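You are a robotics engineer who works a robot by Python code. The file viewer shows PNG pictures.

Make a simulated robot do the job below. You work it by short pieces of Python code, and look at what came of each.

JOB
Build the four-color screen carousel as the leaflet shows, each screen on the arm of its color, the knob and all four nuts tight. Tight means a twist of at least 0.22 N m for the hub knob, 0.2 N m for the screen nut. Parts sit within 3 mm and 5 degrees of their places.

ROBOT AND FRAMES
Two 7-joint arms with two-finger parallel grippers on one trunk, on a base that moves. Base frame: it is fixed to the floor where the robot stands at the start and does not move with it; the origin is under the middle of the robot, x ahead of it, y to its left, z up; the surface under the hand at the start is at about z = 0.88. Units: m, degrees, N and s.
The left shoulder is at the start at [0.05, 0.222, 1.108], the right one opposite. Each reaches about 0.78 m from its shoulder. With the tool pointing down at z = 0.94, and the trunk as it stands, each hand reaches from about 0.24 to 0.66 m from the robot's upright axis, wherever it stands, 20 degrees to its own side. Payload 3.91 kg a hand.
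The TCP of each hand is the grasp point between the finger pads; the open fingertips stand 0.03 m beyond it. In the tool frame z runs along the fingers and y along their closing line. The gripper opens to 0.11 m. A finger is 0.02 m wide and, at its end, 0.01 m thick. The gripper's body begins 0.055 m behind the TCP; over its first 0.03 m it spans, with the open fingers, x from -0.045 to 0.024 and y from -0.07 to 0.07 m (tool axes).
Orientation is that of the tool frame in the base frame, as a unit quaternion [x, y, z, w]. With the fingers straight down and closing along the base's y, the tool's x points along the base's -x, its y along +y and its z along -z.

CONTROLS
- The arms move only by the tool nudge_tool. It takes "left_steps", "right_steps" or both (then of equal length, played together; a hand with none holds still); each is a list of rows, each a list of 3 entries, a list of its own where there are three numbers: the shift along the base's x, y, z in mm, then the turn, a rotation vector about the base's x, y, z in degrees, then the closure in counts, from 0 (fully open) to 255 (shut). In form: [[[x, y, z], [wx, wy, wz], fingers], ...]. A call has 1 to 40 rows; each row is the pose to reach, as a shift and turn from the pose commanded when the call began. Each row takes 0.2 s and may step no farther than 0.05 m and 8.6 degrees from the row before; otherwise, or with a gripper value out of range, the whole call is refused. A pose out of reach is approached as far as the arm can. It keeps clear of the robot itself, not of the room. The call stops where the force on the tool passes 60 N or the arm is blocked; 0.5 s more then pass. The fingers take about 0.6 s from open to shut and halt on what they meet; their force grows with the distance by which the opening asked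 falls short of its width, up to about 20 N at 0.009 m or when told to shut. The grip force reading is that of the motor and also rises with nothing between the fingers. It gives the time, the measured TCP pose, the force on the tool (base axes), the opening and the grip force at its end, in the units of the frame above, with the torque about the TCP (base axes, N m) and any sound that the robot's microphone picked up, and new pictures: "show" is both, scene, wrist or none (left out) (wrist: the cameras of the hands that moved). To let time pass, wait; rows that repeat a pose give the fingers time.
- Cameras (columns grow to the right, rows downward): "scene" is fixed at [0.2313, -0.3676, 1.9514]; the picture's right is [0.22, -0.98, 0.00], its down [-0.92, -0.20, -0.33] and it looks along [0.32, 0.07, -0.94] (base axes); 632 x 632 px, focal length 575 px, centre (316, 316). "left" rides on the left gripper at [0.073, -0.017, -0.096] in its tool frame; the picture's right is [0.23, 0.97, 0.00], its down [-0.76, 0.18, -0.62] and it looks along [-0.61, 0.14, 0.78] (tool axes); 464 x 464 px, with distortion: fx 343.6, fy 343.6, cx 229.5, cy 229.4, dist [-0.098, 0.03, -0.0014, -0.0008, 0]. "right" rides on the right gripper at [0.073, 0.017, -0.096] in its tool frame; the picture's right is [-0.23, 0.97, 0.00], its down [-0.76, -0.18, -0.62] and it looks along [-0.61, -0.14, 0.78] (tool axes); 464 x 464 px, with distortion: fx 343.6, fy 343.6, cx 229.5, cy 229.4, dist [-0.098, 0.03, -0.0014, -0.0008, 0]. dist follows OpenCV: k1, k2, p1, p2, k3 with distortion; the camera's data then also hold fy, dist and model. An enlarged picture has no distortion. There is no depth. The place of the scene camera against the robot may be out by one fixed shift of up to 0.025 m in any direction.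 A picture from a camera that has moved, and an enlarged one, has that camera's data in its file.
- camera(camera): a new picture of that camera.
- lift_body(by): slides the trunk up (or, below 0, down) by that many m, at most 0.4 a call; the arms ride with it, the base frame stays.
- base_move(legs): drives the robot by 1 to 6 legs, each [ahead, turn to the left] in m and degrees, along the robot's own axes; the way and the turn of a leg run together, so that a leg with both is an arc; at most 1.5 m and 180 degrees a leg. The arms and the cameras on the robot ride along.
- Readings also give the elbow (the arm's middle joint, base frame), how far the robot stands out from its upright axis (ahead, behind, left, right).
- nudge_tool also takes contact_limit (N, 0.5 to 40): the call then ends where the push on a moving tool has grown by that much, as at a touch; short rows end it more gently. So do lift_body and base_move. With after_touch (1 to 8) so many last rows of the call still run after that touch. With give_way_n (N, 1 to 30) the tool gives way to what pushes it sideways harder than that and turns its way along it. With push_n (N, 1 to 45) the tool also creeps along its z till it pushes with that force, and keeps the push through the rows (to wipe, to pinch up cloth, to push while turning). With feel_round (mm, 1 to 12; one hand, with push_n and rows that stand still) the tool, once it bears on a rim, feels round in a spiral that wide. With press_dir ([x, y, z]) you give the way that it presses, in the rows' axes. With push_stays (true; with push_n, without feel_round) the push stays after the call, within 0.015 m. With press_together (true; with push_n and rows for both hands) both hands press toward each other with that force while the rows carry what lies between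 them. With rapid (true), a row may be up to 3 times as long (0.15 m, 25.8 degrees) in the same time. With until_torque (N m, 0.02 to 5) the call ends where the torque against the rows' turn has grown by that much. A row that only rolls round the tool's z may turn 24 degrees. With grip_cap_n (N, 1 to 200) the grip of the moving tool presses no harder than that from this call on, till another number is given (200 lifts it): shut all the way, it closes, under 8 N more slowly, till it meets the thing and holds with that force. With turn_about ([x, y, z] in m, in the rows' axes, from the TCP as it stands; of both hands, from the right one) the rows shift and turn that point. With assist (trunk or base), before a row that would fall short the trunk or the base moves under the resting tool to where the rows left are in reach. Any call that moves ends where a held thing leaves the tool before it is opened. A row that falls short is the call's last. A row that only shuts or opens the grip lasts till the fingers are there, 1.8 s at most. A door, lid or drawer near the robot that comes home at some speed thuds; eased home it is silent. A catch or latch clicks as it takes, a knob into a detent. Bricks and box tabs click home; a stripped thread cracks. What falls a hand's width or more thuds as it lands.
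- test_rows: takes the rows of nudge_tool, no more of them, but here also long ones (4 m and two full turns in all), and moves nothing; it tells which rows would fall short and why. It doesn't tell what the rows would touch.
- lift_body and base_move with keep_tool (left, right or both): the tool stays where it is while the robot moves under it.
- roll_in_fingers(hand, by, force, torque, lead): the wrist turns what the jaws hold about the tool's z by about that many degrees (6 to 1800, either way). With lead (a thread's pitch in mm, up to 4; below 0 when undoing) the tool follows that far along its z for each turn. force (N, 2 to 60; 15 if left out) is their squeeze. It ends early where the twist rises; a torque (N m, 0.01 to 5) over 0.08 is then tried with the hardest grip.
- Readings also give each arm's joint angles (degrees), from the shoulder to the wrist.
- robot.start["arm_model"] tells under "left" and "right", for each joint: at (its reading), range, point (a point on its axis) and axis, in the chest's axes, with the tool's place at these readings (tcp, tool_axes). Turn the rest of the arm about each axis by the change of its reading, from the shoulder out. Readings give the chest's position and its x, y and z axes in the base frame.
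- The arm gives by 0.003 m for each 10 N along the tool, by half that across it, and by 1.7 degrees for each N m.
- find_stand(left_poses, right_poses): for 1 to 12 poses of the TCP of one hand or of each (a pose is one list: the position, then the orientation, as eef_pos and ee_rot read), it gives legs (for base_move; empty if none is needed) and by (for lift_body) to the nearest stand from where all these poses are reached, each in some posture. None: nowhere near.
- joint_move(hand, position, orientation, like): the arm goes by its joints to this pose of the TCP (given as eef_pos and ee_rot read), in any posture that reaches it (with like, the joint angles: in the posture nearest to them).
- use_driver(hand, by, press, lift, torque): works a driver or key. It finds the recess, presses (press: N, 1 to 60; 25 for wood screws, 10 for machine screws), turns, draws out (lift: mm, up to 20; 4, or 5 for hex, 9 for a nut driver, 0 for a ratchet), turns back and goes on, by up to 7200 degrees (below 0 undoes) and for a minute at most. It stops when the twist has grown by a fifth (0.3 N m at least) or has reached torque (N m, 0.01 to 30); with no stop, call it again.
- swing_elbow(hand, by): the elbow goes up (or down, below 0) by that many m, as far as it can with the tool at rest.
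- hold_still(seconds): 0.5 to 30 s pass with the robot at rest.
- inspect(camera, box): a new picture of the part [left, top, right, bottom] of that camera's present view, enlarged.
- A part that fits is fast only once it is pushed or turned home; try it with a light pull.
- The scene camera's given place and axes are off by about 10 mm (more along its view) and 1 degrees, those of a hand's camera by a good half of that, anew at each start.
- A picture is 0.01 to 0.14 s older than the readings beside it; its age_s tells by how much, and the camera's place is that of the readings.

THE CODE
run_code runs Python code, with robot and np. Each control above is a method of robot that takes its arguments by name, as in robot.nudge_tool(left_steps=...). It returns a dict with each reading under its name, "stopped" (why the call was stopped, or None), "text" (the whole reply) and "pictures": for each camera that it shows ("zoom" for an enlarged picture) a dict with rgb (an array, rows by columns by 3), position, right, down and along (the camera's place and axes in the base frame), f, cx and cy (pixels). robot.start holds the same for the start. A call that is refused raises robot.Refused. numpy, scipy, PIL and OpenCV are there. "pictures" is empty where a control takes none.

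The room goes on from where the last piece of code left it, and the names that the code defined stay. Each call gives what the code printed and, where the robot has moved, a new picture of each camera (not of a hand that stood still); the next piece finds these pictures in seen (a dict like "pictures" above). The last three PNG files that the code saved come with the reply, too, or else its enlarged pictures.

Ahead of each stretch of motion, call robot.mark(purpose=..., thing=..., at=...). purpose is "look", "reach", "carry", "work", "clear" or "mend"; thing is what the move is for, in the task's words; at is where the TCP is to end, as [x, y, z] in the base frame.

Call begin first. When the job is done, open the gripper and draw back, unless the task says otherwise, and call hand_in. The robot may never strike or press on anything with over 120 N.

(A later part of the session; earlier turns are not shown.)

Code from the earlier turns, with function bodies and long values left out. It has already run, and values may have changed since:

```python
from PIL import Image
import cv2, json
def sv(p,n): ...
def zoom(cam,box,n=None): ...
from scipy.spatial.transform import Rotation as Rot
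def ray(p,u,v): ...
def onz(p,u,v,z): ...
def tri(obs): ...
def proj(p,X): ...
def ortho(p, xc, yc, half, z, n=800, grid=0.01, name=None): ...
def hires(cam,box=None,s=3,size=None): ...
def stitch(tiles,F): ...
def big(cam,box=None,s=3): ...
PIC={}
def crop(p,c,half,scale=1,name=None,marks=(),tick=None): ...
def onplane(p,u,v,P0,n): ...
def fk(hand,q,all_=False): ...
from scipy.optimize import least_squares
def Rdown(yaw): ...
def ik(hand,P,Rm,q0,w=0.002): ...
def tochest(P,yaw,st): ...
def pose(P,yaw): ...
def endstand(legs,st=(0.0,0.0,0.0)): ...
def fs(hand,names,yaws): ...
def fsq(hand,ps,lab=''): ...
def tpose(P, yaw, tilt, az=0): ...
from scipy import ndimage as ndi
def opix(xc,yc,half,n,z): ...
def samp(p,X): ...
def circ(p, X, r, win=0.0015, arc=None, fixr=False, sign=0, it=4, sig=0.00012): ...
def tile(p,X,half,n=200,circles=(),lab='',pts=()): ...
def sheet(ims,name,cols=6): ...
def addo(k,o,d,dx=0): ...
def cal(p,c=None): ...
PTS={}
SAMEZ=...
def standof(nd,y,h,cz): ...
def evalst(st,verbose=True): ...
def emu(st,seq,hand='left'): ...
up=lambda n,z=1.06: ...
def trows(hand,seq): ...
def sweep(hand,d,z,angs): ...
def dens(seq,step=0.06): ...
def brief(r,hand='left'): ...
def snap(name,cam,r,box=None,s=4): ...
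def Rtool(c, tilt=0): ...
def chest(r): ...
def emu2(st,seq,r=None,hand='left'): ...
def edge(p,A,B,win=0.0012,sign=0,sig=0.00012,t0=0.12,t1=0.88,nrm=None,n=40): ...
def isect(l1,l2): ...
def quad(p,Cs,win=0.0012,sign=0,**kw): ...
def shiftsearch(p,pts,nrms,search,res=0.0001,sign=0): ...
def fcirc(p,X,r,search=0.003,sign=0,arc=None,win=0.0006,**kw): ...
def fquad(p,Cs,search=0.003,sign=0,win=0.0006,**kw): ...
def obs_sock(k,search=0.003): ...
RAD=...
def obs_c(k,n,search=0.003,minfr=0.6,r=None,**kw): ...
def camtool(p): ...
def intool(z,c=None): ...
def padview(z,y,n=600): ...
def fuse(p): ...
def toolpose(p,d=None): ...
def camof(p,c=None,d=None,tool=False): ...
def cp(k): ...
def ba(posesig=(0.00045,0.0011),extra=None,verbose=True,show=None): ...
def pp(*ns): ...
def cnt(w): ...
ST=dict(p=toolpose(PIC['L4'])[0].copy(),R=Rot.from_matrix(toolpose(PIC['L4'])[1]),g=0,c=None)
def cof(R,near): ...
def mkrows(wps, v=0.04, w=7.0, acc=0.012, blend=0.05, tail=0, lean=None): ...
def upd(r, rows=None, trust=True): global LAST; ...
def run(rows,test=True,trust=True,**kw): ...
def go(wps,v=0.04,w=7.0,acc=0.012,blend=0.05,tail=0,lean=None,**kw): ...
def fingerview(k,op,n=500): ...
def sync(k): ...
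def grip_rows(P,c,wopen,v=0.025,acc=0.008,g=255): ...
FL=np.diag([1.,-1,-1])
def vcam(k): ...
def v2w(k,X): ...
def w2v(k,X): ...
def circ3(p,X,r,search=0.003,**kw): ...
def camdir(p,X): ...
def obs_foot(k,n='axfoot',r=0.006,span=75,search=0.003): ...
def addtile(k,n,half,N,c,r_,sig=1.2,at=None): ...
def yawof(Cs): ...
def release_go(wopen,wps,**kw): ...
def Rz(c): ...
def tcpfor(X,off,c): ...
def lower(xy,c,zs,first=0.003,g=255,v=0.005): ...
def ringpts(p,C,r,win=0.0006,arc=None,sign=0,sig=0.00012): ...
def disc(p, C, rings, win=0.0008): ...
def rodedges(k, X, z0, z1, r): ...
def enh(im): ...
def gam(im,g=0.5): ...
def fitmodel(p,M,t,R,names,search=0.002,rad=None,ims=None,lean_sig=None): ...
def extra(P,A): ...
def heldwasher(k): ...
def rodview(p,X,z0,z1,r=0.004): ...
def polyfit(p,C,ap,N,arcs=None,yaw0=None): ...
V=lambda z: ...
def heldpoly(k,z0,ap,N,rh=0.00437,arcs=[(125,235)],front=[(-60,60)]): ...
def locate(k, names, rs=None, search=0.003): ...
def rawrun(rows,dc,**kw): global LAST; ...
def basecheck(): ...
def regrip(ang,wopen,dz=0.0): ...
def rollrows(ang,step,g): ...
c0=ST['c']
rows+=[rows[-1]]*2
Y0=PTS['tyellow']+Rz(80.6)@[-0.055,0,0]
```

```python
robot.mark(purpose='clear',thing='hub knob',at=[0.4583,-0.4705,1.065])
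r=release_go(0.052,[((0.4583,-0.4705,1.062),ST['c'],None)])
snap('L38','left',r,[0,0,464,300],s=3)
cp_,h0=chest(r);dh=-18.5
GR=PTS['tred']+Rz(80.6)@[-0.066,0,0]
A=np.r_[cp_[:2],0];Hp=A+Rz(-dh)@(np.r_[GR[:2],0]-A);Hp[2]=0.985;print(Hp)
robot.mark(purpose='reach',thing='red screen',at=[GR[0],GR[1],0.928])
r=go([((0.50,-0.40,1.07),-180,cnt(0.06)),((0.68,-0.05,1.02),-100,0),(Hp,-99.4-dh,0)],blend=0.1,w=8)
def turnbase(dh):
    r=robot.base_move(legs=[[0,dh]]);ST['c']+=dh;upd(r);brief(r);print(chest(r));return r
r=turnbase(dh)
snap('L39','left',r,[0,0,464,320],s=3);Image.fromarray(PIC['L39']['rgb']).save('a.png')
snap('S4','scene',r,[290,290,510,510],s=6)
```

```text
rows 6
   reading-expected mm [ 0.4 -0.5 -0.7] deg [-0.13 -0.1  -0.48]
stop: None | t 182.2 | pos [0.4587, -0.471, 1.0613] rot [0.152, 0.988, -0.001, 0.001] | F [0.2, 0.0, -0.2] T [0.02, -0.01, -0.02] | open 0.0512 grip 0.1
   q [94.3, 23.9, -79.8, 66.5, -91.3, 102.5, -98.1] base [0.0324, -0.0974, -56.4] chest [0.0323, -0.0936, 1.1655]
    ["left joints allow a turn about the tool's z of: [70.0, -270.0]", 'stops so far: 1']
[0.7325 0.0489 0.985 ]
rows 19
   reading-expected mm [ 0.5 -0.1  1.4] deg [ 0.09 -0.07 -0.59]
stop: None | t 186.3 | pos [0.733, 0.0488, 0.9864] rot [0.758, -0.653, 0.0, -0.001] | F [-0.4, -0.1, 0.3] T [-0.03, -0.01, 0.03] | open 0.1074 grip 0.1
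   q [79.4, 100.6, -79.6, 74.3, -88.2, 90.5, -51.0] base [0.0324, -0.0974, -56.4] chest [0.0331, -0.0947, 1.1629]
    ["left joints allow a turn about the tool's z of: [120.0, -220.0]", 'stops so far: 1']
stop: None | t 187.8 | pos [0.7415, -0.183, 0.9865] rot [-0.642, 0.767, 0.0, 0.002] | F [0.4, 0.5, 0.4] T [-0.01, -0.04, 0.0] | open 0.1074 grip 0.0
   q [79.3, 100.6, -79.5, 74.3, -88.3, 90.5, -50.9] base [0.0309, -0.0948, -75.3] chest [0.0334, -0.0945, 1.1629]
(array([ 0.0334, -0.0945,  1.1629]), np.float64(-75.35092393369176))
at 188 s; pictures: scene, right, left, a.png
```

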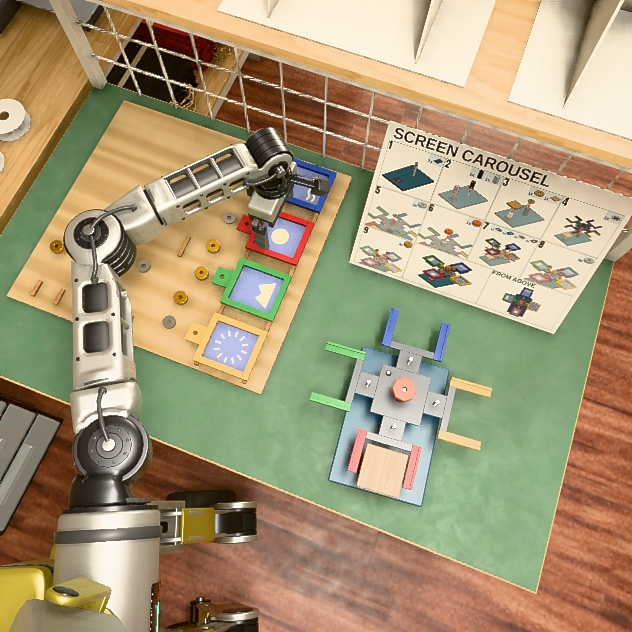

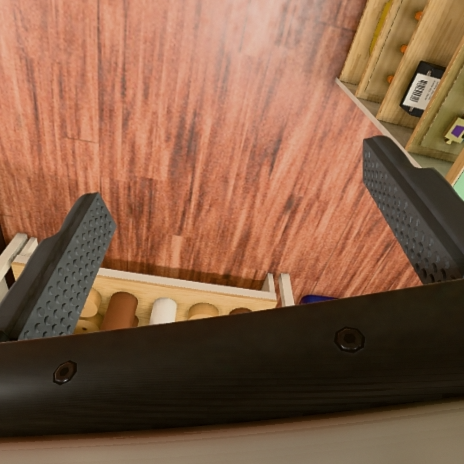

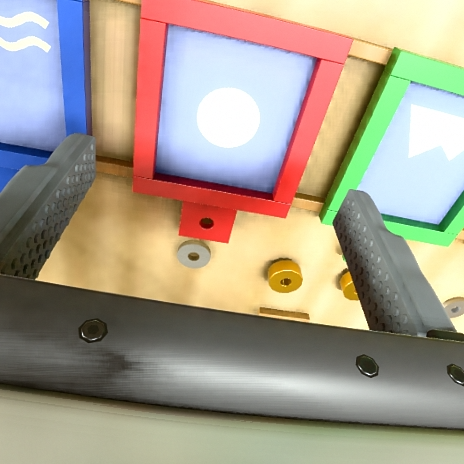

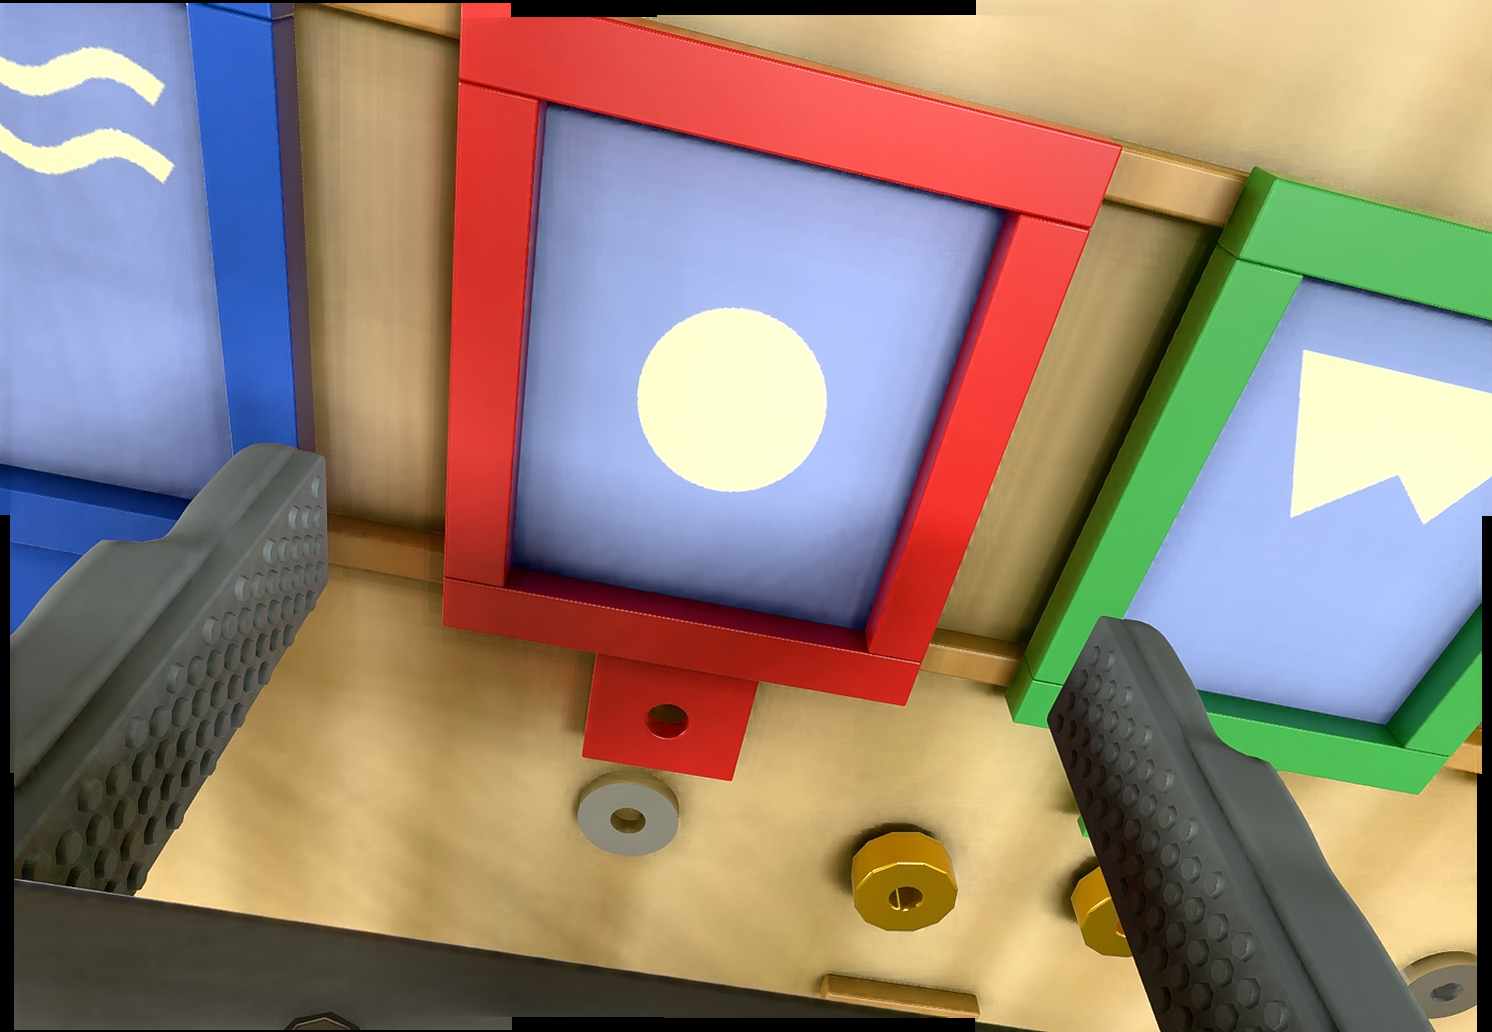

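```python
ims=[obs_c('L39',n,0.003) for n in ['tred','dot','w3','n2']]
for n in ['red','green','blue','yellow']:
    d=PTS['H'+n]-PTS['axle'];PTS['J'+n]=PTS['axle']+Rz(-1.2)@d;RAD['J'+n]=3.0
    ims+=[obs_c('S4','J'+n,0.002),obs_c('L38','J'+n,0.002)]
SAMEZ.append(['Jblue','Jgreen','Jred','Jyellow']);sheet(ims,'b.png')
sd=ba(extra=extra,show=3);sync('L39');pp('tred','dot','Jred','Jgreen','Jblue','Jyellow','axle')
JS=['Jred','Jgreen','Jblue','Jyellow']
d1=PTS['Jblue']-PTS['Jred'];d2=PTS['Jgreen']-PTS['Jyellow'];YH=(np.degrees(np.arctan2(d1[1],d1[0]))+np.degrees(np.arctan2(d2[1],d2[0]))-90)/2;print('hub yaw',YH,np.mean([PTS[n] for n in JS],0))
def subcam(p,t,R):
    q=dict(p);q['position']=R.T@(p['position']-t)
    for a in('right','down','along'): q[a]=R.T@p[a]
    return q
d=PTS['tred']-PTS['dot'];ur=np.degrees(np.arctan2(d[1],d[0]));print(ur,np.hypot(*d[:2]))
q=subcam(cp('L39'),PTS['tred']-[0,0,0.006],Rz(ur))
for nm,A_,B_ in [('outer +y',(-0.115,0.05,0.01),(-0.02,0.05,0.01)),('outer -y',(-0.115,-0.05,0.01),(-0.02,-0.05,0.01)),('tab side',(-0.018,-0.05,0.01),(-0.018,-0.02,0.01)),('inner out',(-0.116,-0.035,0.01),(-0.116,0.035,0.01)),('inner +y',(-0.11,0.038,0.01),(-0.035,0.038,0.01)),('tab end',(0.015,-0.017,0.006),(0.015,0.017,0.006)),('tab +y',(-0.012,0.018,0.006),(0.014,0.018,0.006)),('tab -y',(-0.012,-0.018,0.006),(0.014,-0.018,0.006))]:
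    l=edge(q,A_,B_,win=0.002);print(nm,np.round(l[0]*1000,2),np.round(l[1]*1000,2),l[2])
sheet([ortho(q,-0.055,0,0.08,0.01,n=800,grid=0.02)],'a.png')
```

```text
scene [-9.04 -1.45 11.34] [-0.455  0.701  0.703] sd [1.11 1.04 0.69] [0.056 0.057 0.024]
left [ 4.42 -0.73 -2.34] [-0.424 -0.678  0.083] sd [0.15 0.28 0.41] [0.04  0.04  0.032]
{'w': 9.73, 'zt': 30.5, 'yp': 0.9, 'xc': -0.0} [0.1  0.1  0.18 0.25]
pad [-0.   0.2  0.4 -0.6 -0.1 -0.2  0.1  0.   0.4  0.7  0.1  0.2  0.5  0.1 -0.   0.2  0.4 -0.6 -0.1 -0.2  0.1  0.   0.4  0.7  0.1  0.2  0.5  0.1]
L38 4 med 0.06 max 0.1 Jyellow [0.33 0.25 0.03] [ 0.011 -0.012  0.013]
L39 4 med 0.10 max 0.2 n2 [-0.05 -0.12 -0.21] [-0.005  0.01  -0.015]
S4 4 med 0.09 max 0.1 Jyellow
sync mm [ 0.03  0.23 -0.63] tilt deg [0.12 0.13]
tred [ 0.7524 -0.1155  0.899 ] [0.2 0.2 0.5]
dot [ 0.7407 -0.1875  0.8946] [0.3 0.2 0.6]
Jred [ 0.3982 -0.4652  0.9749] [0.2 0.2 0.8]
Jgreen [ 0.4633 -0.4106  0.9749] [0.2 0.2 0.8]
Jblue [ 0.5179 -0.4757  0.9749] [0.3 0.2 0.8]
Jyellow [ 0.4528 -0.5302  0.9749] [0.3 0.2 0.8]
axle [ 0.4581 -0.4701  0.9889] [0.2 0.2 0.5]
hub yaw -5.009487549438234 [ 0.4581 -0.4704  0.9749]
80.75482157390005 0.07295783345819881
outer +y [-115.     49.81   10.  ] [-20.    49.91  10.  ] 1.0
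outer -y [-115.    -49.99   10.  ] [-20.   -49.97  10.  ] 1.0
tab side [-18.08 -50.    10.  ] [-18.13 -20.    10.  ] 1.0
inner out [-116.  -35.   10.] [-116.09   35.     10.  ] 1.0
inner +y [-110.     38.23   10.  ] [-35.    37.97  10.  ] 1.0
tab end [ 14.81 -17.     6.  ] [14.78 17.    6.  ] 1.0
tab +y [-12.    17.92   6.  ] [14.   17.95  6.  ] 1.0
tab -y [-12.   -18.09   6.  ] [ 14.   -17.93   6.  ] 1.0
at 188 s; pictures: b.png, a.png
```

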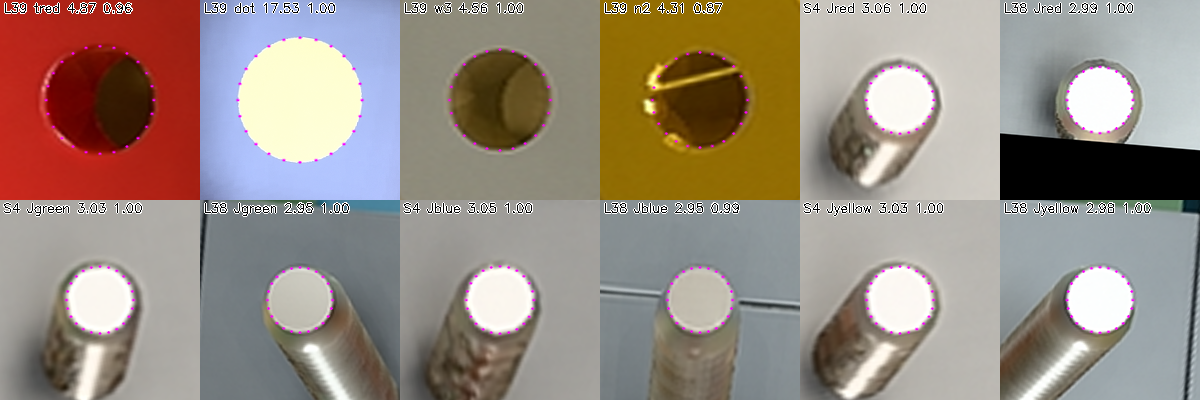

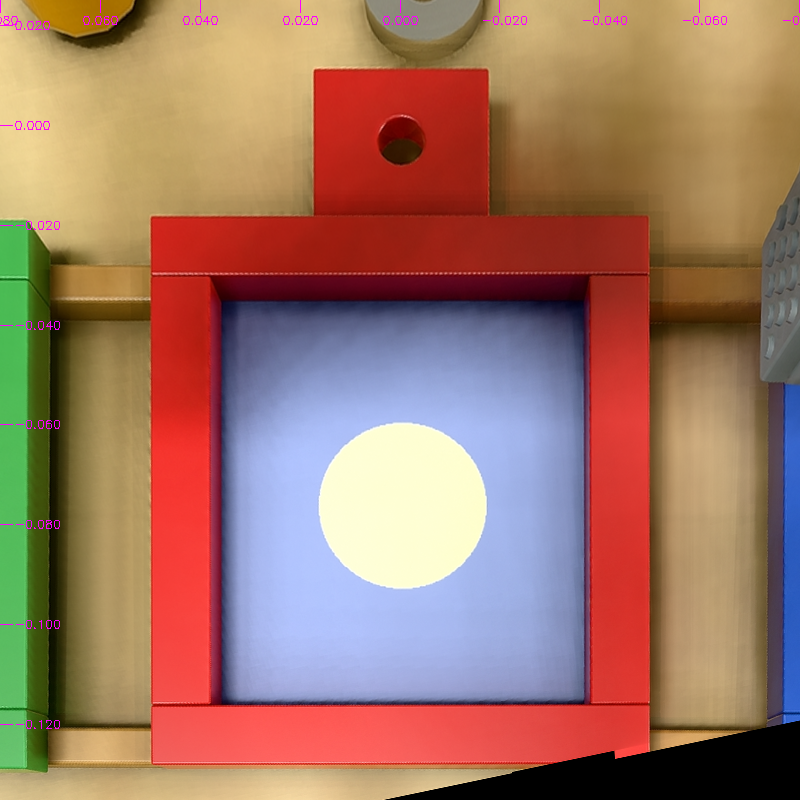

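```python
def extra(P,A):
    o=[(np.hypot(*(P['idx']-P['boss'])[:2])-0.04243)/0.0001,(P['Jred'][2]-P['Hred'][2])/0.0002]
    for a,b in[('Jred','Jblue'),('Jgreen','Jyellow'),('Hred','Hblue'),('Hgreen','Hyellow')]: o.append((np.linalg.norm(P[a]-P[b])-0.12)/0.00005)
    return o
sd=ba(extra=extra,show=3);sync('L39');pp('tred','Jred','Jgreen','Jblue','Jyellow','axle','w1')
SE={'oy+':((-0.112,0.04995,0.01),(-0.022,0.04995,0.01)),'oy-':((-0.112,-0.04995,0.01),(-0.022,-0.04995,0.01)),'ts-':((-0.0181,-0.048,0.01),(-0.0181,-0.022,0.01)),'ts+':((-0.0181,0.022,0.01),(-0.0181,0.048,0.01)),'io':((-0.116,-0.035,0.01),(-0.116,0.035,0.01)),
'te':((0.0148,-0.016,0.006),(0.0148,0.016,0.006)),'ty+':((-0.01,0.018,0.006),(0.013,0.018,0.006)),'ty-':((-0.01,-0.018,0.006),(0.013,-0.018,0.006)),'iy+':((-0.112,0.038,0.01),(-0.035,0.038,0.01)),'iy-':((-0.112,-0.038,0.01),(-0.035,-0.038,0.01)),'it':((-0.03,-0.035,0.01),(-0.03,0.035,0.01)),'oo':((-0.1279,-0.047,0.01),(-0.1279,0.047,0.01))}
def fitedges(p,E,t,R,names,wins=(0.003,0.001,0.0005),lean=0.02,zsig=0.003,show=None):
    t0,R0_=t.copy(),R.copy()
    for win in wins:
        q=subcam(p,t,R);rays=[];mod=[];ids=[]
        for n in names:
            A,B=map(np.array,E[n]);d=(B-A)/np.linalg.norm(B-A);nn=np.array([-d[1],d[0],0]);ts=np.linspace(0,1,max(12,int(np.linalg.norm(B-A)/0.0012)))
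            st=0.00004;ds=np.arange(-win-0.0005,win+0.0005,st);P=(A+ts[:,None]*(B-A))[:,None,:]+ds[None,:,None]*nn
            uv=proj(q,P[:,len(ds)//2]);vis=(uv[:,0]>25)&(uv[:,0]<p['rgb'].shape[1]-25)&(uv[:,1]>25)&(uv[:,1]<p['rgb'].shape[0]-15)
            g=np.linalg.norm(ndi.gaussian_filter1d(samp(q,P),3,axis=1,order=1,mode='nearest'),axis=2);g[:,np.abs(ds)>win]=0
            for i in np.where(vis&(g.max(1)>0.8))[0]:
                X=t+R@P[i,g[i].argmax()];rays.append(X-p['position']);mod.append(np.r_[A,nn]);ids.append(n)
        rays=np.array(rays);mod=np.array(mod)
        def f(x,raw=False):
            R2=Rot.from_rotvec(x[3:]).as_matrix()@R;o=R2.T@(p['position']-x[:3]);d=rays@R2
            X=o+d*((mod[:,2]-o[2])/d[:,2])[:,None];e=((X-mod[:,:3])*mod[:,3:]).sum(1)
            if raw: return e
            rv=Rot.from_matrix(R2@R0_.T).as_rotvec()
            return np.r_[e/0.00015,rv[:2]/lean*2,(x[2]-t0[2])/zsig*2]
        s=least_squares(f,np.r_[t,0,0,0],x_scale=[1e-3]*3+[1e-2]*3,loss='soft_l1' if win>0.002 else 'cauchy')
        e=f(s.x,True);t=s.x[:3];R=Rot.from_rotvec(s.x[3:]).as_matrix()@R
    ids=np.array(ids)
    print('edges',{n:'%d/%d'%((np.abs(e[ids==n])<0.0002).sum(),(ids==n).sum()) for n in names})
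    print('  t',np.round(t*1000,2),'yaw %.2f'%np.degrees(np.arctan2(R[1,0],R[0,0])),'up',np.round(np.degrees(R[:2,2]),2))
    if show:
        im=p['rgb'].copy()
        for n in names:
            A,B=map(np.array,E[n])
            for u in proj(p,t+(A+np.linspace(0,1,12)[:,None]*(B-A))@R.T): cv2.circle(im,(int(u[0]*16),int(u[1]*16)),28,(255,0,255),-1,cv2.LINE_AA,4)
        Image.fromarray(im).save(show)
    return t,R
OUT=['oy+','oy-','ts-','ts+','io','te','ty+','ty-']
tS,RS=fitedges(cp('L39'),SE,PTS['tred']-[0,0,0.006],Rz(ur),OUT,lean=0.001,zsig=0.0003)
def yawR(R): return np.degrees(np.arctan2(R[1,0],R[0,0]))
G=tS+RS@[-0.066,0,0.01];c=yawR(RS)-180
r=run(grip_rows(np.r_[G[:2],G[2]-0.0055+0.0305-0.0008],c,0.1101,v=0.018,acc=0.006))
snap('L40','left',r,[0,0,464,320],s=3);fuse(PIC['L40'])
tS,RS=fitedges(vcam('L40'),SE,np.array([-0.066,0,-0.035]),Rz(180),OUT,show='a.png')
```

```text
scene [-9.53 -1.68 11.05] [-0.465  0.726  0.7  ] sd [0.91 1.02 0.59] [0.055 0.047 0.024]
left [ 4.45 -0.73 -2.44] [-0.423 -0.686  0.081] sd [0.15 0.28 0.41] [0.04  0.04  0.031]
{'w': 9.74, 'zt': 30.5, 'yp': 0.93, 'xc': 0.01} [0.1  0.1  0.18 0.25]
pad [ 0.1  0.2  0.4 -0.6 -0.1 -0.2  0.   0.   0.3  0.7  0.2  0.3  0.6  0.1  0.1  0.2  0.4 -0.6 -0.1 -0.2  0.   0.   0.3  0.7  0.2  0.3  0.6  0.1]
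L38 4 med 0.09 max 0.1 Jblue [0.22 0.37 0.9 ] [ 0.012 -0.015  0.013]
L39 4 med 0.10 max 0.1 n2 [-0.07 -0.07 -0.19] [-0.003  0.01  -0.012]
S4 4 med 0.09 max 0.1 Jred
sync mm [-0.02  0.05  0.02] tilt deg [0.12 0.13]
tred [ 0.7524 -0.1155  0.8991] [0.2 0.2 0.5]
Jred [ 0.398  -0.465   0.9761] [0.2 0.2 0.5]
Jgreen [ 0.463  -0.4105  0.9761] [0.2 0.2 0.5]
Jblue [ 0.5176 -0.4755  0.9761] [0.2 0.2 0.5]
Jyellow [ 0.4526 -0.53    0.9761] [0.2 0.2 0.5]
axle [ 0.4581 -0.4701  0.9888] [0.2 0.2 0.5]
w1 [0.6084 0.1558 0.8901] [0.2 0.2 0.5]
edges {'oy+': '75/75', 'oy-': '75/75', 'ts-': '21/21', 'ts+': '21/21', 'io': '58/58', 'te': '26/26', 'ty+': '19/19', 'ty-': '19/19'}
  t [ 752.38 -115.51  893.06] yaw 80.78 up [-0.03 -0.05]
   reading-expected mm [-0.2 -0.3 -0.6] deg [ 0.09  0.07 -0.03]
stop: None | t 190.5 | pos [0.7416, -0.181, 0.9266] rot [-0.648, 0.762, 0.001, 0.0] | F [0.2, -0.5, -0.5] T [-0.03, -0.05, 0.02] | open 0.0995 grip 19.7
   q [74.5, 99.8, -87.4, 73.6, -84.0, 78.7, -50.6] base [0.0309, -0.0948, -75.3] chest [0.0332, -0.0947, 1.1629]
    ["left joints allow a turn about the tool's z of: [120.0, -220.0]", 'stops so far: 1']
edges {'oy+': '73/75', 'oy-': '72/75', 'ts-': '21/21', 'ts+': '21/21', 'io': '58/58', 'te': '22/26', 'ty+': '19/19', 'ty-': '18/19'}
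  t [-66.07   0.12 -34.26] yaw -179.99 up [-0.    0.02]
at 191 s; pictures: scene, left, a.png
```

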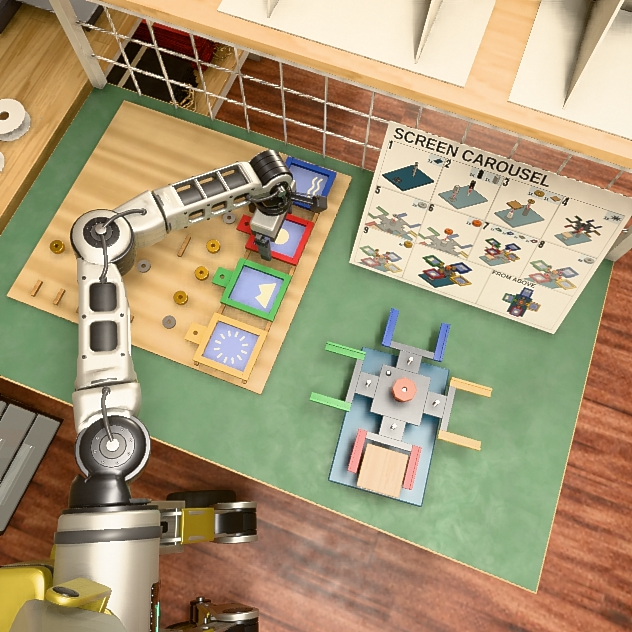

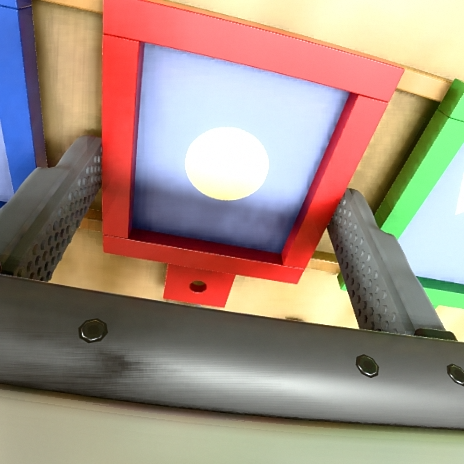

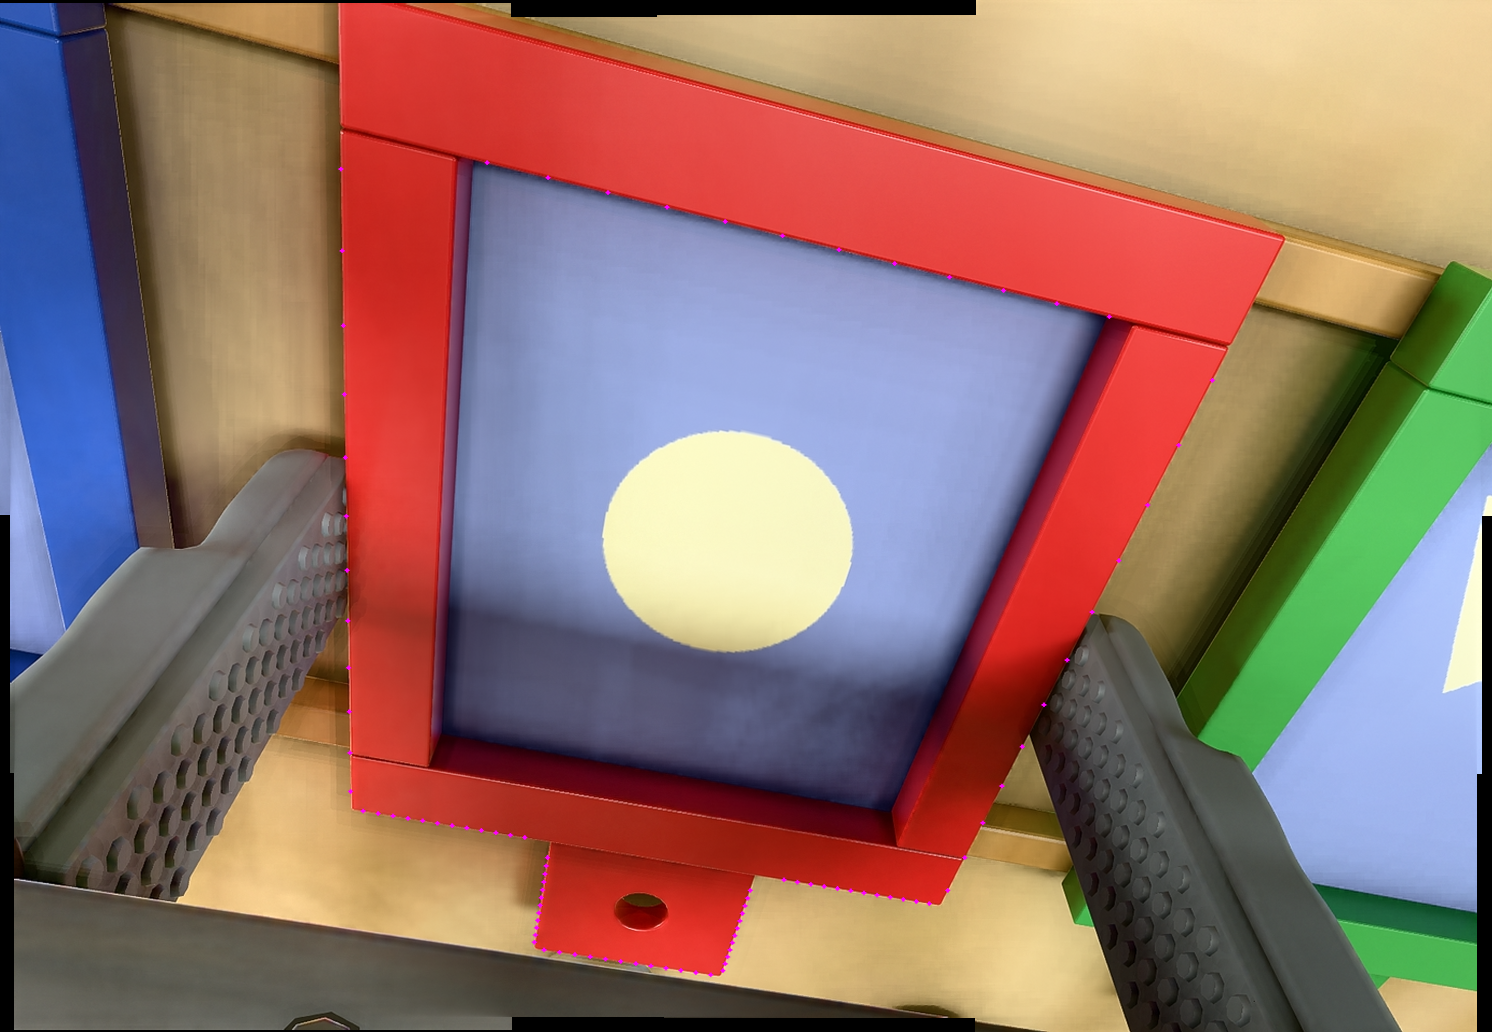

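```python
sync('L40')
d1=PTS['Jblue']-PTS['Jred'];d2=PTS['Jgreen']-PTS['Jyellow'];YH=(np.degrees(np.arctan2(d1[1],d1[0]))+np.degrees(np.arctan2(d2[1],d2[0]))-90)/2
ZP=PTS['Jred'][2]-0.024;print(YH,ZP)
UD=dict(red=0,green=-90,blue=180,yellow=90)
def screenpose(col,tS,RS,zb,cnear):
    c=YH+UD[col]-yawR(RS);c+=360*round((cnear-c)/360)
    return tcpfor(np.r_[PTS['J'+col][:2],zb],tS,c),c
Pt,c=screenpose('red',tS,RS,0.9815,-185);print(Pt,c)
robot.mark(purpose='carry',thing='red screen onto the red arm',at=[Pt[0],Pt[1],0.987])
r=go([((ST['p'][0],ST['p'][1],1.0),ST['c'],255),((0.52,-0.29,1.05),-150,255),((Pt[0]+0.005,Pt[1]+0.03,1.045),c,255),(Pt+[0,0.001,0],c,255)],blend=0.06,v=0.035,acc=0.008)
snap('L41','left',r,[0,0,464,320],s=3);fuse(PIC['L41'])
tS,RS=fitedges(vcam('L41'),SE,tS,RS,OUT,show='a.png')
```

```text
sync mm [-0.72  0.51 -0.06] tilt deg [-0.05  0.07]
-5.012424089829118 0.9521466436062669
[ 0.3322 -0.4591  1.0158] -185.01755125575252
rows 21
   reading-expected mm [ 0.4 -2.6 -0.5] deg [-0.23 -0.1   0.09]
stop: None | t 195.1 | pos [0.3326, -0.4607, 1.0153] rot [0.043, 0.999, -0.002, 0.001] | F [-0.2, 1.2, -1.2] T [0.01, -0.03, 0.01] | open 0.0995 grip 20.6
   q [83.8, 47.1, -73.9, 106.4, -91.1, 102.2, -51.1] base [0.0309, -0.0948, -75.3] chest [0.0332, -0.0948, 1.1633]
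    ["left joints allow a turn about the tool's z of: [120.0, -220.0]", 'stops so far: 1']
edges {'oy+': '74/75', 'oy-': '65/75', 'ts-': '12/21', 'ts+': '21/21', 'io': '55/58', 'te': '26/26', 'ty+': '19/19', 'ty-': '19/19'}
  t [-66.09   0.1  -34.22] yaw 180.00 up [ 0.05 -0.  ]
at 195 s; pictures: scene, left, a.png
```

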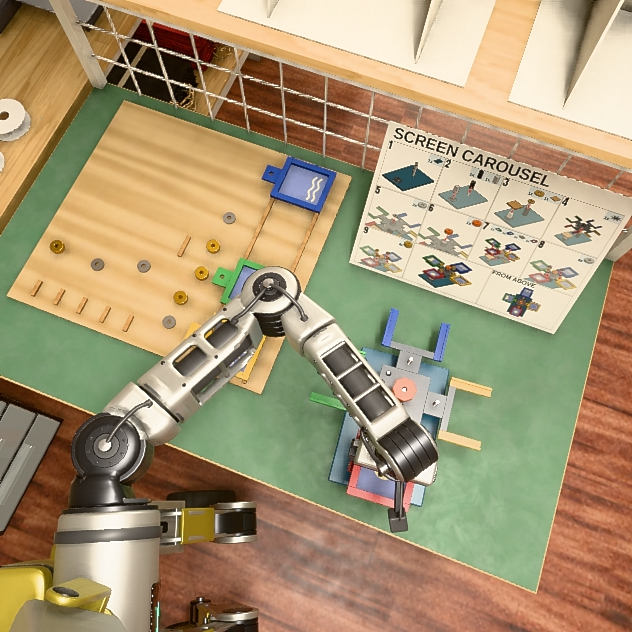

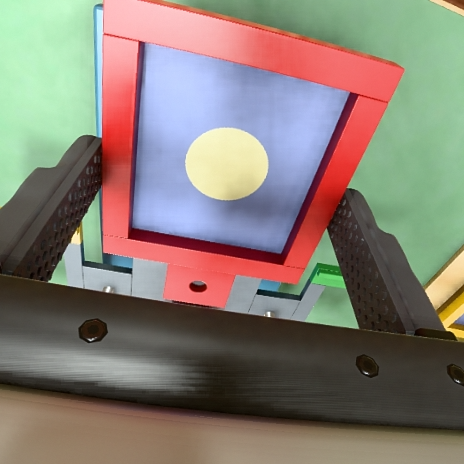

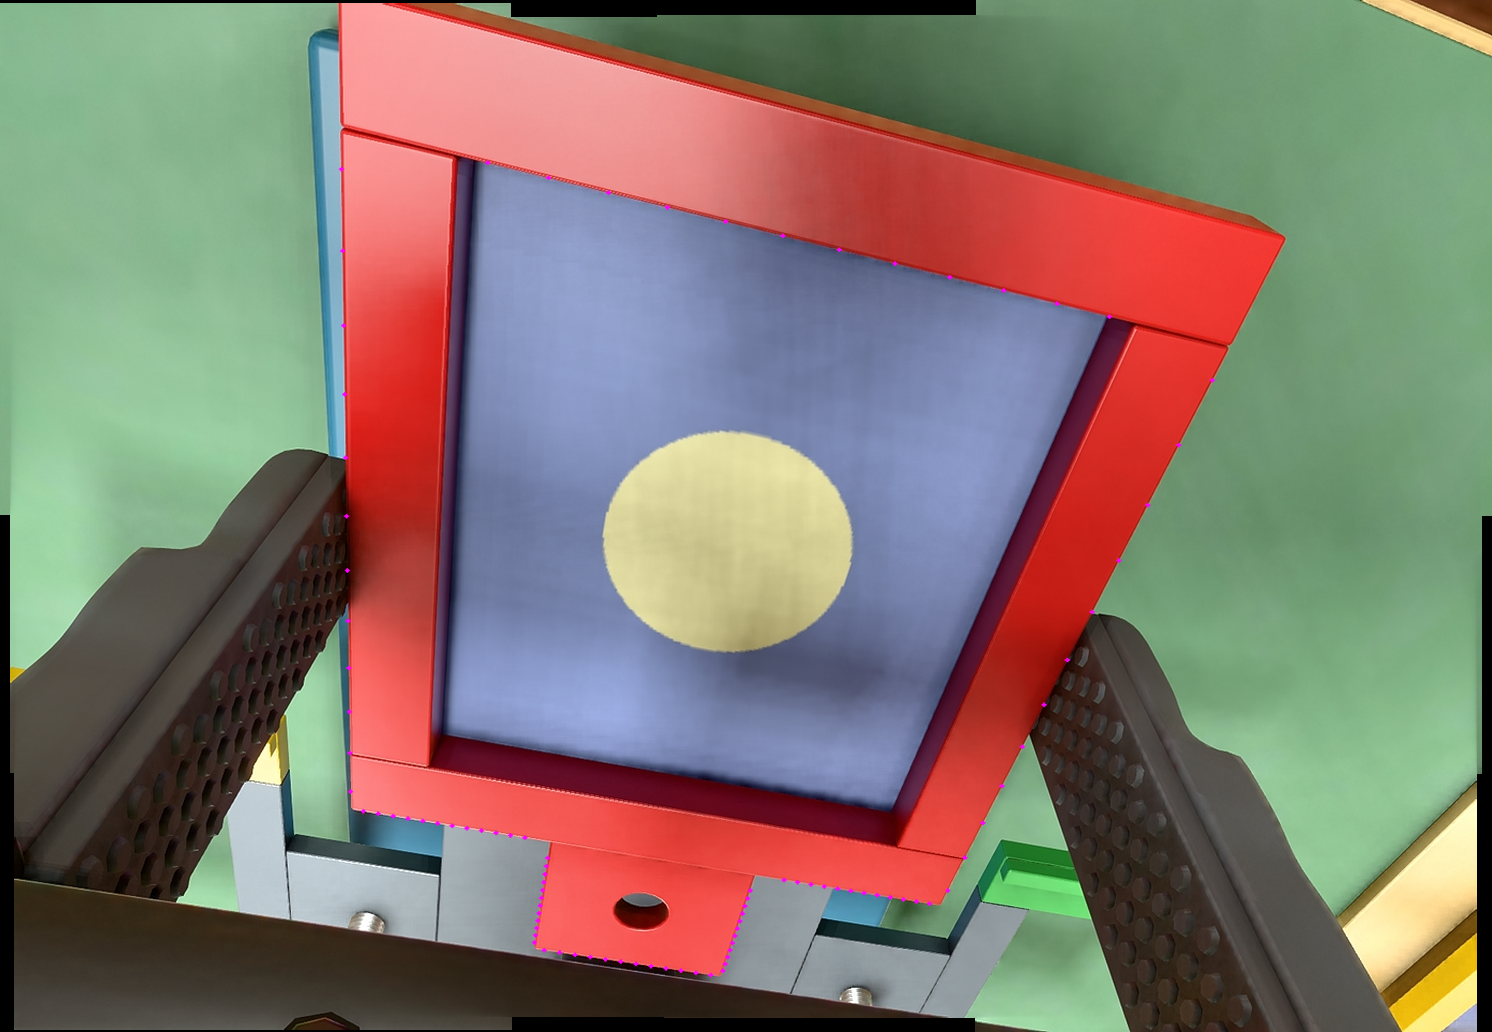

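```python
HUBC=np.r_[np.mean([PTS[n] for n in JS],0)[:2],ZP]
def hubedges():
    E={}
    for nm,a in dict(b=0,g=90,r=180,y=270).items():
        def add(n,A,B): E[nm+n]=(HUBC+Rz(YH+a)@np.array(A)/1000,HUBC+Rz(YH+a)@np.array(B)/1000)
        for s,sn in((1,'+'),(-1,'-')):
            add('arm'+sn,(46,20*s,0),(76,20*s,0));add('pl'+sn,(44,22*s,0),(44,42*s,0));add('cb'+sn,(78,22*s,0),(78,38*s,0))
            add('rail'+sn,(92,40*s,0),(148,40*s,0));add('lipo'+sn,(82,55*s,5),(148,55*s,5));add('lipi'+sn,(82,51*s,5),(148,51*s,5));add('end'+sn,(150,41*s,0),(150,50*s,0));add('cbr'+sn,(79,40*s,0),(89,40*s,0))
        add('pl0',(44,-18,0),(44,18,0));add('cb0',(78,-18,0),(78,18,0));add('cbo',(90,-38,0),(90,38,0))
    return E
HE=hubedges()
def edgeobs(p,E,names,win,mask=None):
    rays=[];mod=[];ids=[]
    for n in names:
        A,B=map(np.array,E[n]);d=(B-A)/np.linalg.norm(B-A);nn=np.array([-d[1],d[0],0]);ts=np.linspace(0,1,max(10,int(np.linalg.norm(B-A)/0.0012)))
        ds=np.arange(-win-0.0005,win+0.0005,0.00004);P=(A+ts[:,None]*(B-A))[:,None,:]+ds[None,:,None]*nn
        uv=proj(p,P[:,len(ds)//2]);vis=(uv[:,0]>25)&(uv[:,0]<p['rgb'].shape[1]-25)&(uv[:,1]>25)&(uv[:,1]<p['rgb'].shape[0]-15)&((P[:,0]-p['position'])@p['along']>0)
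        if mask is not None: vis&=mask(P[:,len(ds)//2])
        g=np.linalg.norm(ndi.gaussian_filter1d(samp(p,P),3,axis=1,order=1,mode='nearest'),axis=2);g[:,np.abs(ds)>win]=0
        for i in np.where(vis&(g.max(1)>0.7))[0]: rays.append(proj(p,P[i,g[i].argmax()]));mod.append(np.r_[A,nn]);ids.append(n)
    return np.array(rays),np.array(mod),np.array(ids)
def handmask(k,op,screen=None):
    # true where a world point is not hidden by the hand or a held screen
    q=vcam(k);o=q['position'];P0,R0_=toolpose(PIC[k])
    def m(X):
        V=(X-P0)@R0_@FL;d=V-o;ok=(-d[:,0]/-d[:,2])<1.22
        for z in np.linspace(-0.031,0.04,24):
            Y=o+d*((z-o[2])/d[:,2])[:,None];ok&=~((np.abs(Y[:,0])<0.0135)&(np.abs(Y[:,1])>op/2-0.003)&(np.abs(Y[:,1])<op/2+0.019)&(V[:,2]<z))
        if screen is not None:
            t,R=screen;oo=R.T@(o-t);dd=d@R
            for z in(0,0.005,0.01):
                Y=oo+dd*((z-oo[2])/dd[:,2])[:,None];ok&=~(((Y[:,0]>-0.130)&(Y[:,0]<-0.016)&(np.abs(Y[:,1])<0.052))|((Y[:,0]>-0.02)&(Y[:,0]<0.017)&(np.abs(Y[:,1])<0.02)))
        return ok
    return m
def locate_edges(k,E,names,op,screen=None,show=None,wins=(0.0016,0.0007,0.0005),pts=()):
    p=PIC[k];fuse(p)
    for win in wins:
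        uv,mod,ids=edgeobs(cp(k),E,names,win,handmask(k,op,screen))
        def f(d,raw=False):
            q=camof(p,d=d);r_=((uv[:,:1]-q['cx'])*q['right']+(uv[:,1:]-q['cy'])*q['down'])/q['f']+q['along'];o=q['position']
            X=o+r_*((mod[:,2]-o[2])/r_[:,2])[:,None];e=((X-mod[:,:3])*mod[:,3:]).sum(1)
            if raw: return e
            w=np.array([1/np.sqrt(max(1,(ids==n).sum()/3)) for n in ids])
            e=e/0.0002;e=np.sign(e)*np.sqrt(2*np.log1p(e*e/2))
            return np.r_[e*w,d[:3]/0.00045,d[3:]/0.0011,np.ravel([(proj(q,X_)-u_)/1.0 for X_,u_ in pts])]
        s=least_squares(f,p['d'],x_scale=1e-3);p['d']=s.x
    e=f(s.x,True)
    print('locate',{n:'%.2f(%d)'%(np.median(e[ids==n])*1000,(ids==n).sum()) for n in dict.fromkeys(ids.tolist())},'d',np.round(s.x[:3]*1000,2),np.round(np.degrees(s.x[3:]),2))
    if show:
        im=p['rgb'].copy()
        for u,ee in zip(uv,e): cv2.circle(im,(int(u[0]*16),int(u[1]*16)),24,(255,0,255) if abs(ee)<0.0003 else (0,0,0),-1,cv2.LINE_AA,4)
        Image.fromarray(im).save(show)
d38=PIC['L38']['d'].copy()
uv,mod,ids=edgeobs(cp('L38'),HE,list(HE),0.0012,handmask('L38',0.0512));q=cp('L38')
r_=((uv[:,:1]-q['cx'])*q['right']+(uv[:,1:]-q['cy'])*q['down'])/q['f']+q['along'];X=q['position']+r_*((mod[:,2]-q['position'][2])/r_[:,2])[:,None];e=((X-mod[:,:3])*mod[:,3:]).sum(1)
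print({n:'%.2f'%(np.median(e[ids==n])*1000) for n in dict.fromkeys(ids.tolist())})
locate_edges('L41',HE,[n for n in HE if n[0] in 'gy' and 'lip' not in n],0.0995,(tS,RS),show='a.png')
sheet([tile(cp(k),PTS['b3'],0.008,300,pts=[PTS['b3']]) for k in['L11','L41']],'b.png')
print(w2v('L41',PTS['Jred']),tS)
```

```text
{'barm+': '-0.08', 'bpl+': '0.30', 'bcb+': '0.34', 'brail+': '-0.22', 'bend+': '0.58', 'barm-': '0.34', 'bpl-': '-0.26', 'bcb-': '-0.10', 'brail-': '1.06', 'blipo-': '0.42', 'blipi-': '0.34', 'bend-': '-0.18', 'bcbr-': '0.18', 'bpl0': '-0.06', 'bcb0': '-0.06', 'bcbo': '0.62', 'garm+': '0.02', 'gpl+': '0.46', 'gcb+': '-0.02', 'grail+': '0.14', 'glipo+': '-0.14', 'glipi+': '0.06', 'gcbr+': '0.20', 'garm-': '0.22', 'gpl-': '-0.14', 'gcb-': '0.06', 'grail-': '0.10', 'glipo-': '1.02', 'glipi-': '0.94', 'gend-': '-0.54', 'gcbr-': '0.38', 'gpl0': '-0.18', 'gcb0': '-0.10', 'gcbo': '0.50', 'rarm+': '-0.42', 'rpl+': '-0.82', 'rarm-': '0.40', 'rpl-': '-0.10', 'rpl0': '0.26', 'yarm+': '-0.24', 'ycb+': '-0.04', 'yrail+': '-0.18', 'ylipo+': '-0.86', 'ylipi+': '-1.02', 'yend+': '0.18', 'ycbr+': '0.06', 'yarm-': '0.10', 'ypl-': '-0.50', 'ycb-': '0.06', 'yrail-': '-0.10', 'ylipo-': '-0.06', 'ylipi-': '-0.12', 'ycbr-': '-0.10', 'ypl0': '-0.22', 'ycb0': '-0.18', 'ycbo': '0.46'}
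locate {'garm+': '-0.08(25)', 'gpl+': '0.20(9)', 'gcb+': '-0.05(13)', 'grail+': '0.16(3)', 'gcbr+': '-0.38(10)', 'gpl0': '-0.24(11)', 'gcb0': '0.11(11)', 'gcbo': '0.03(27)', 'yarm-': '0.08(24)', 'ypl-': '-0.12(9)', 'ycb-': '0.16(12)', 'ypl0': '0.16(11)', 'ycb0': '0.16(11)'} d [-0.02 -0.12  0.78] [ 0.05 -0.03 -0.06]
[-0.0658 -0.0013 -0.0405] [-0.0661  0.0001 -0.0342]
at 195 s; pictures: a.png, b.png
```

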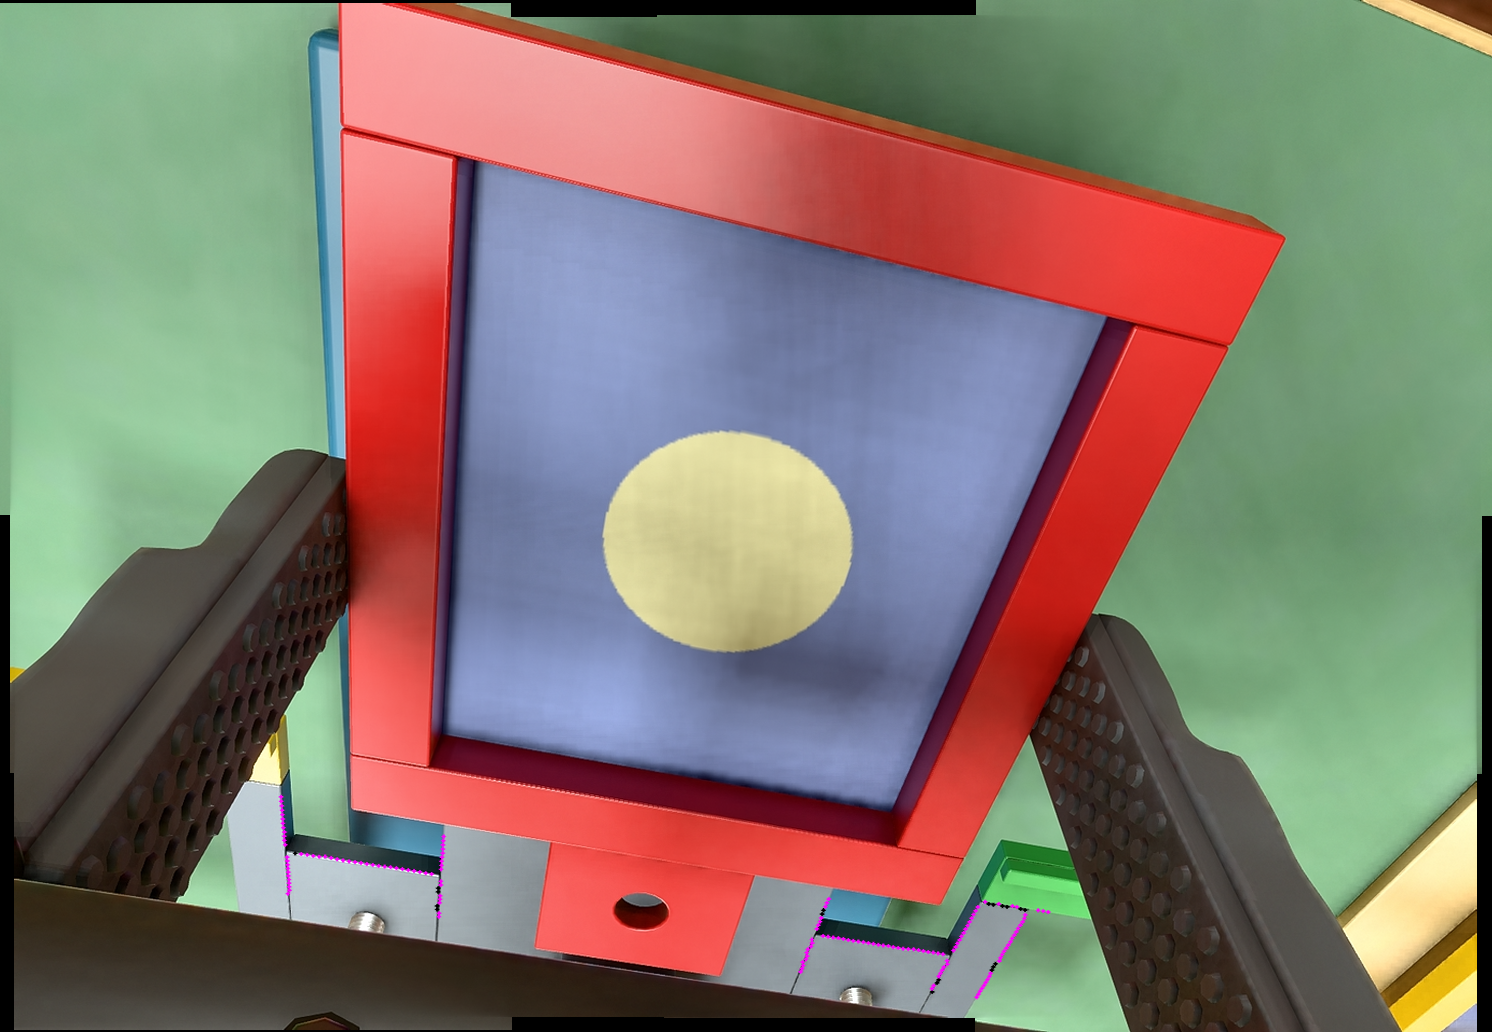

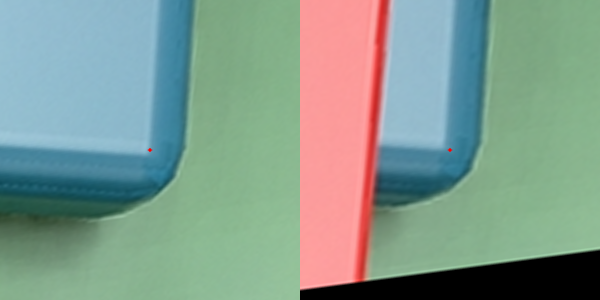

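```python
sync('L41')
Pt,c=screenpose('red',tS,RS,ZP,ST['c']);print(Pt,c)
zl=ZP+0.006+0.0305
r=run(lower(Pt[:2],c,[1.008,zl+0.006,zl+0.001,zl-0.002],first=0.003,v=0.004),contact_limit=4)
snap('L42','left',r,[0,0,464,320],s=3);fuse(PIC['L42'])
t2,R2=fitedges(vcam('L42'),SE,tS,RS,OUT,show='a.png');print(toolpose(PIC['L42'])[0],v2w('L42',t2))
```

```text
sync mm [-0.13 -0.73  0.99] tilt deg [ 0.12 -0.12]
[ 0.3322 -0.4592  0.9864] -185.00899977049787
stop: stopped in row 11 (left hand): the force on the tool changed by as much as was asked; the commanded pose now lies on the row's line, as far along as the tool got | t 197.9 | pos [0.3327, -0.4576, 0.99] rot [0.044, 0.999, -0.001, -0.003] | F [-0.4, -1.5, -1.0] T [-0.09, 0.0, -0.09] | open 0.0995 grip 20.5
   q [80.7, 48.1, -75.0, 107.4, -93.3, 99.1, -51.6] base [0.0309, -0.0948, -75.3] chest [0.0332, -0.0949, 1.1632]
    ["left joints allow a turn about the tool's z of: [120.0, -220.0]", 'stops so far: 1', "stopped in row 11 (left hand): the force on the tool changed by as much as was asked; the commanded pose now lies on the row's line, as far along as the tool got"]
edges {'oy+': '75/75', 'oy-': '48/75', 'ts-': '18/21', 'ts+': '21/21', 'io': '58/58', 'te': '0/26', 'ty+': '4/19', 'ty-': '19/19'}
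  t [-66.19   0.11 -33.24] yaw 179.92 up [ 0.73 -0.56]
[ 0.333  -0.4571  0.9906] [ 0.3987 -0.4631  0.9569]
at 198 s; pictures: scene, left, a.png
```

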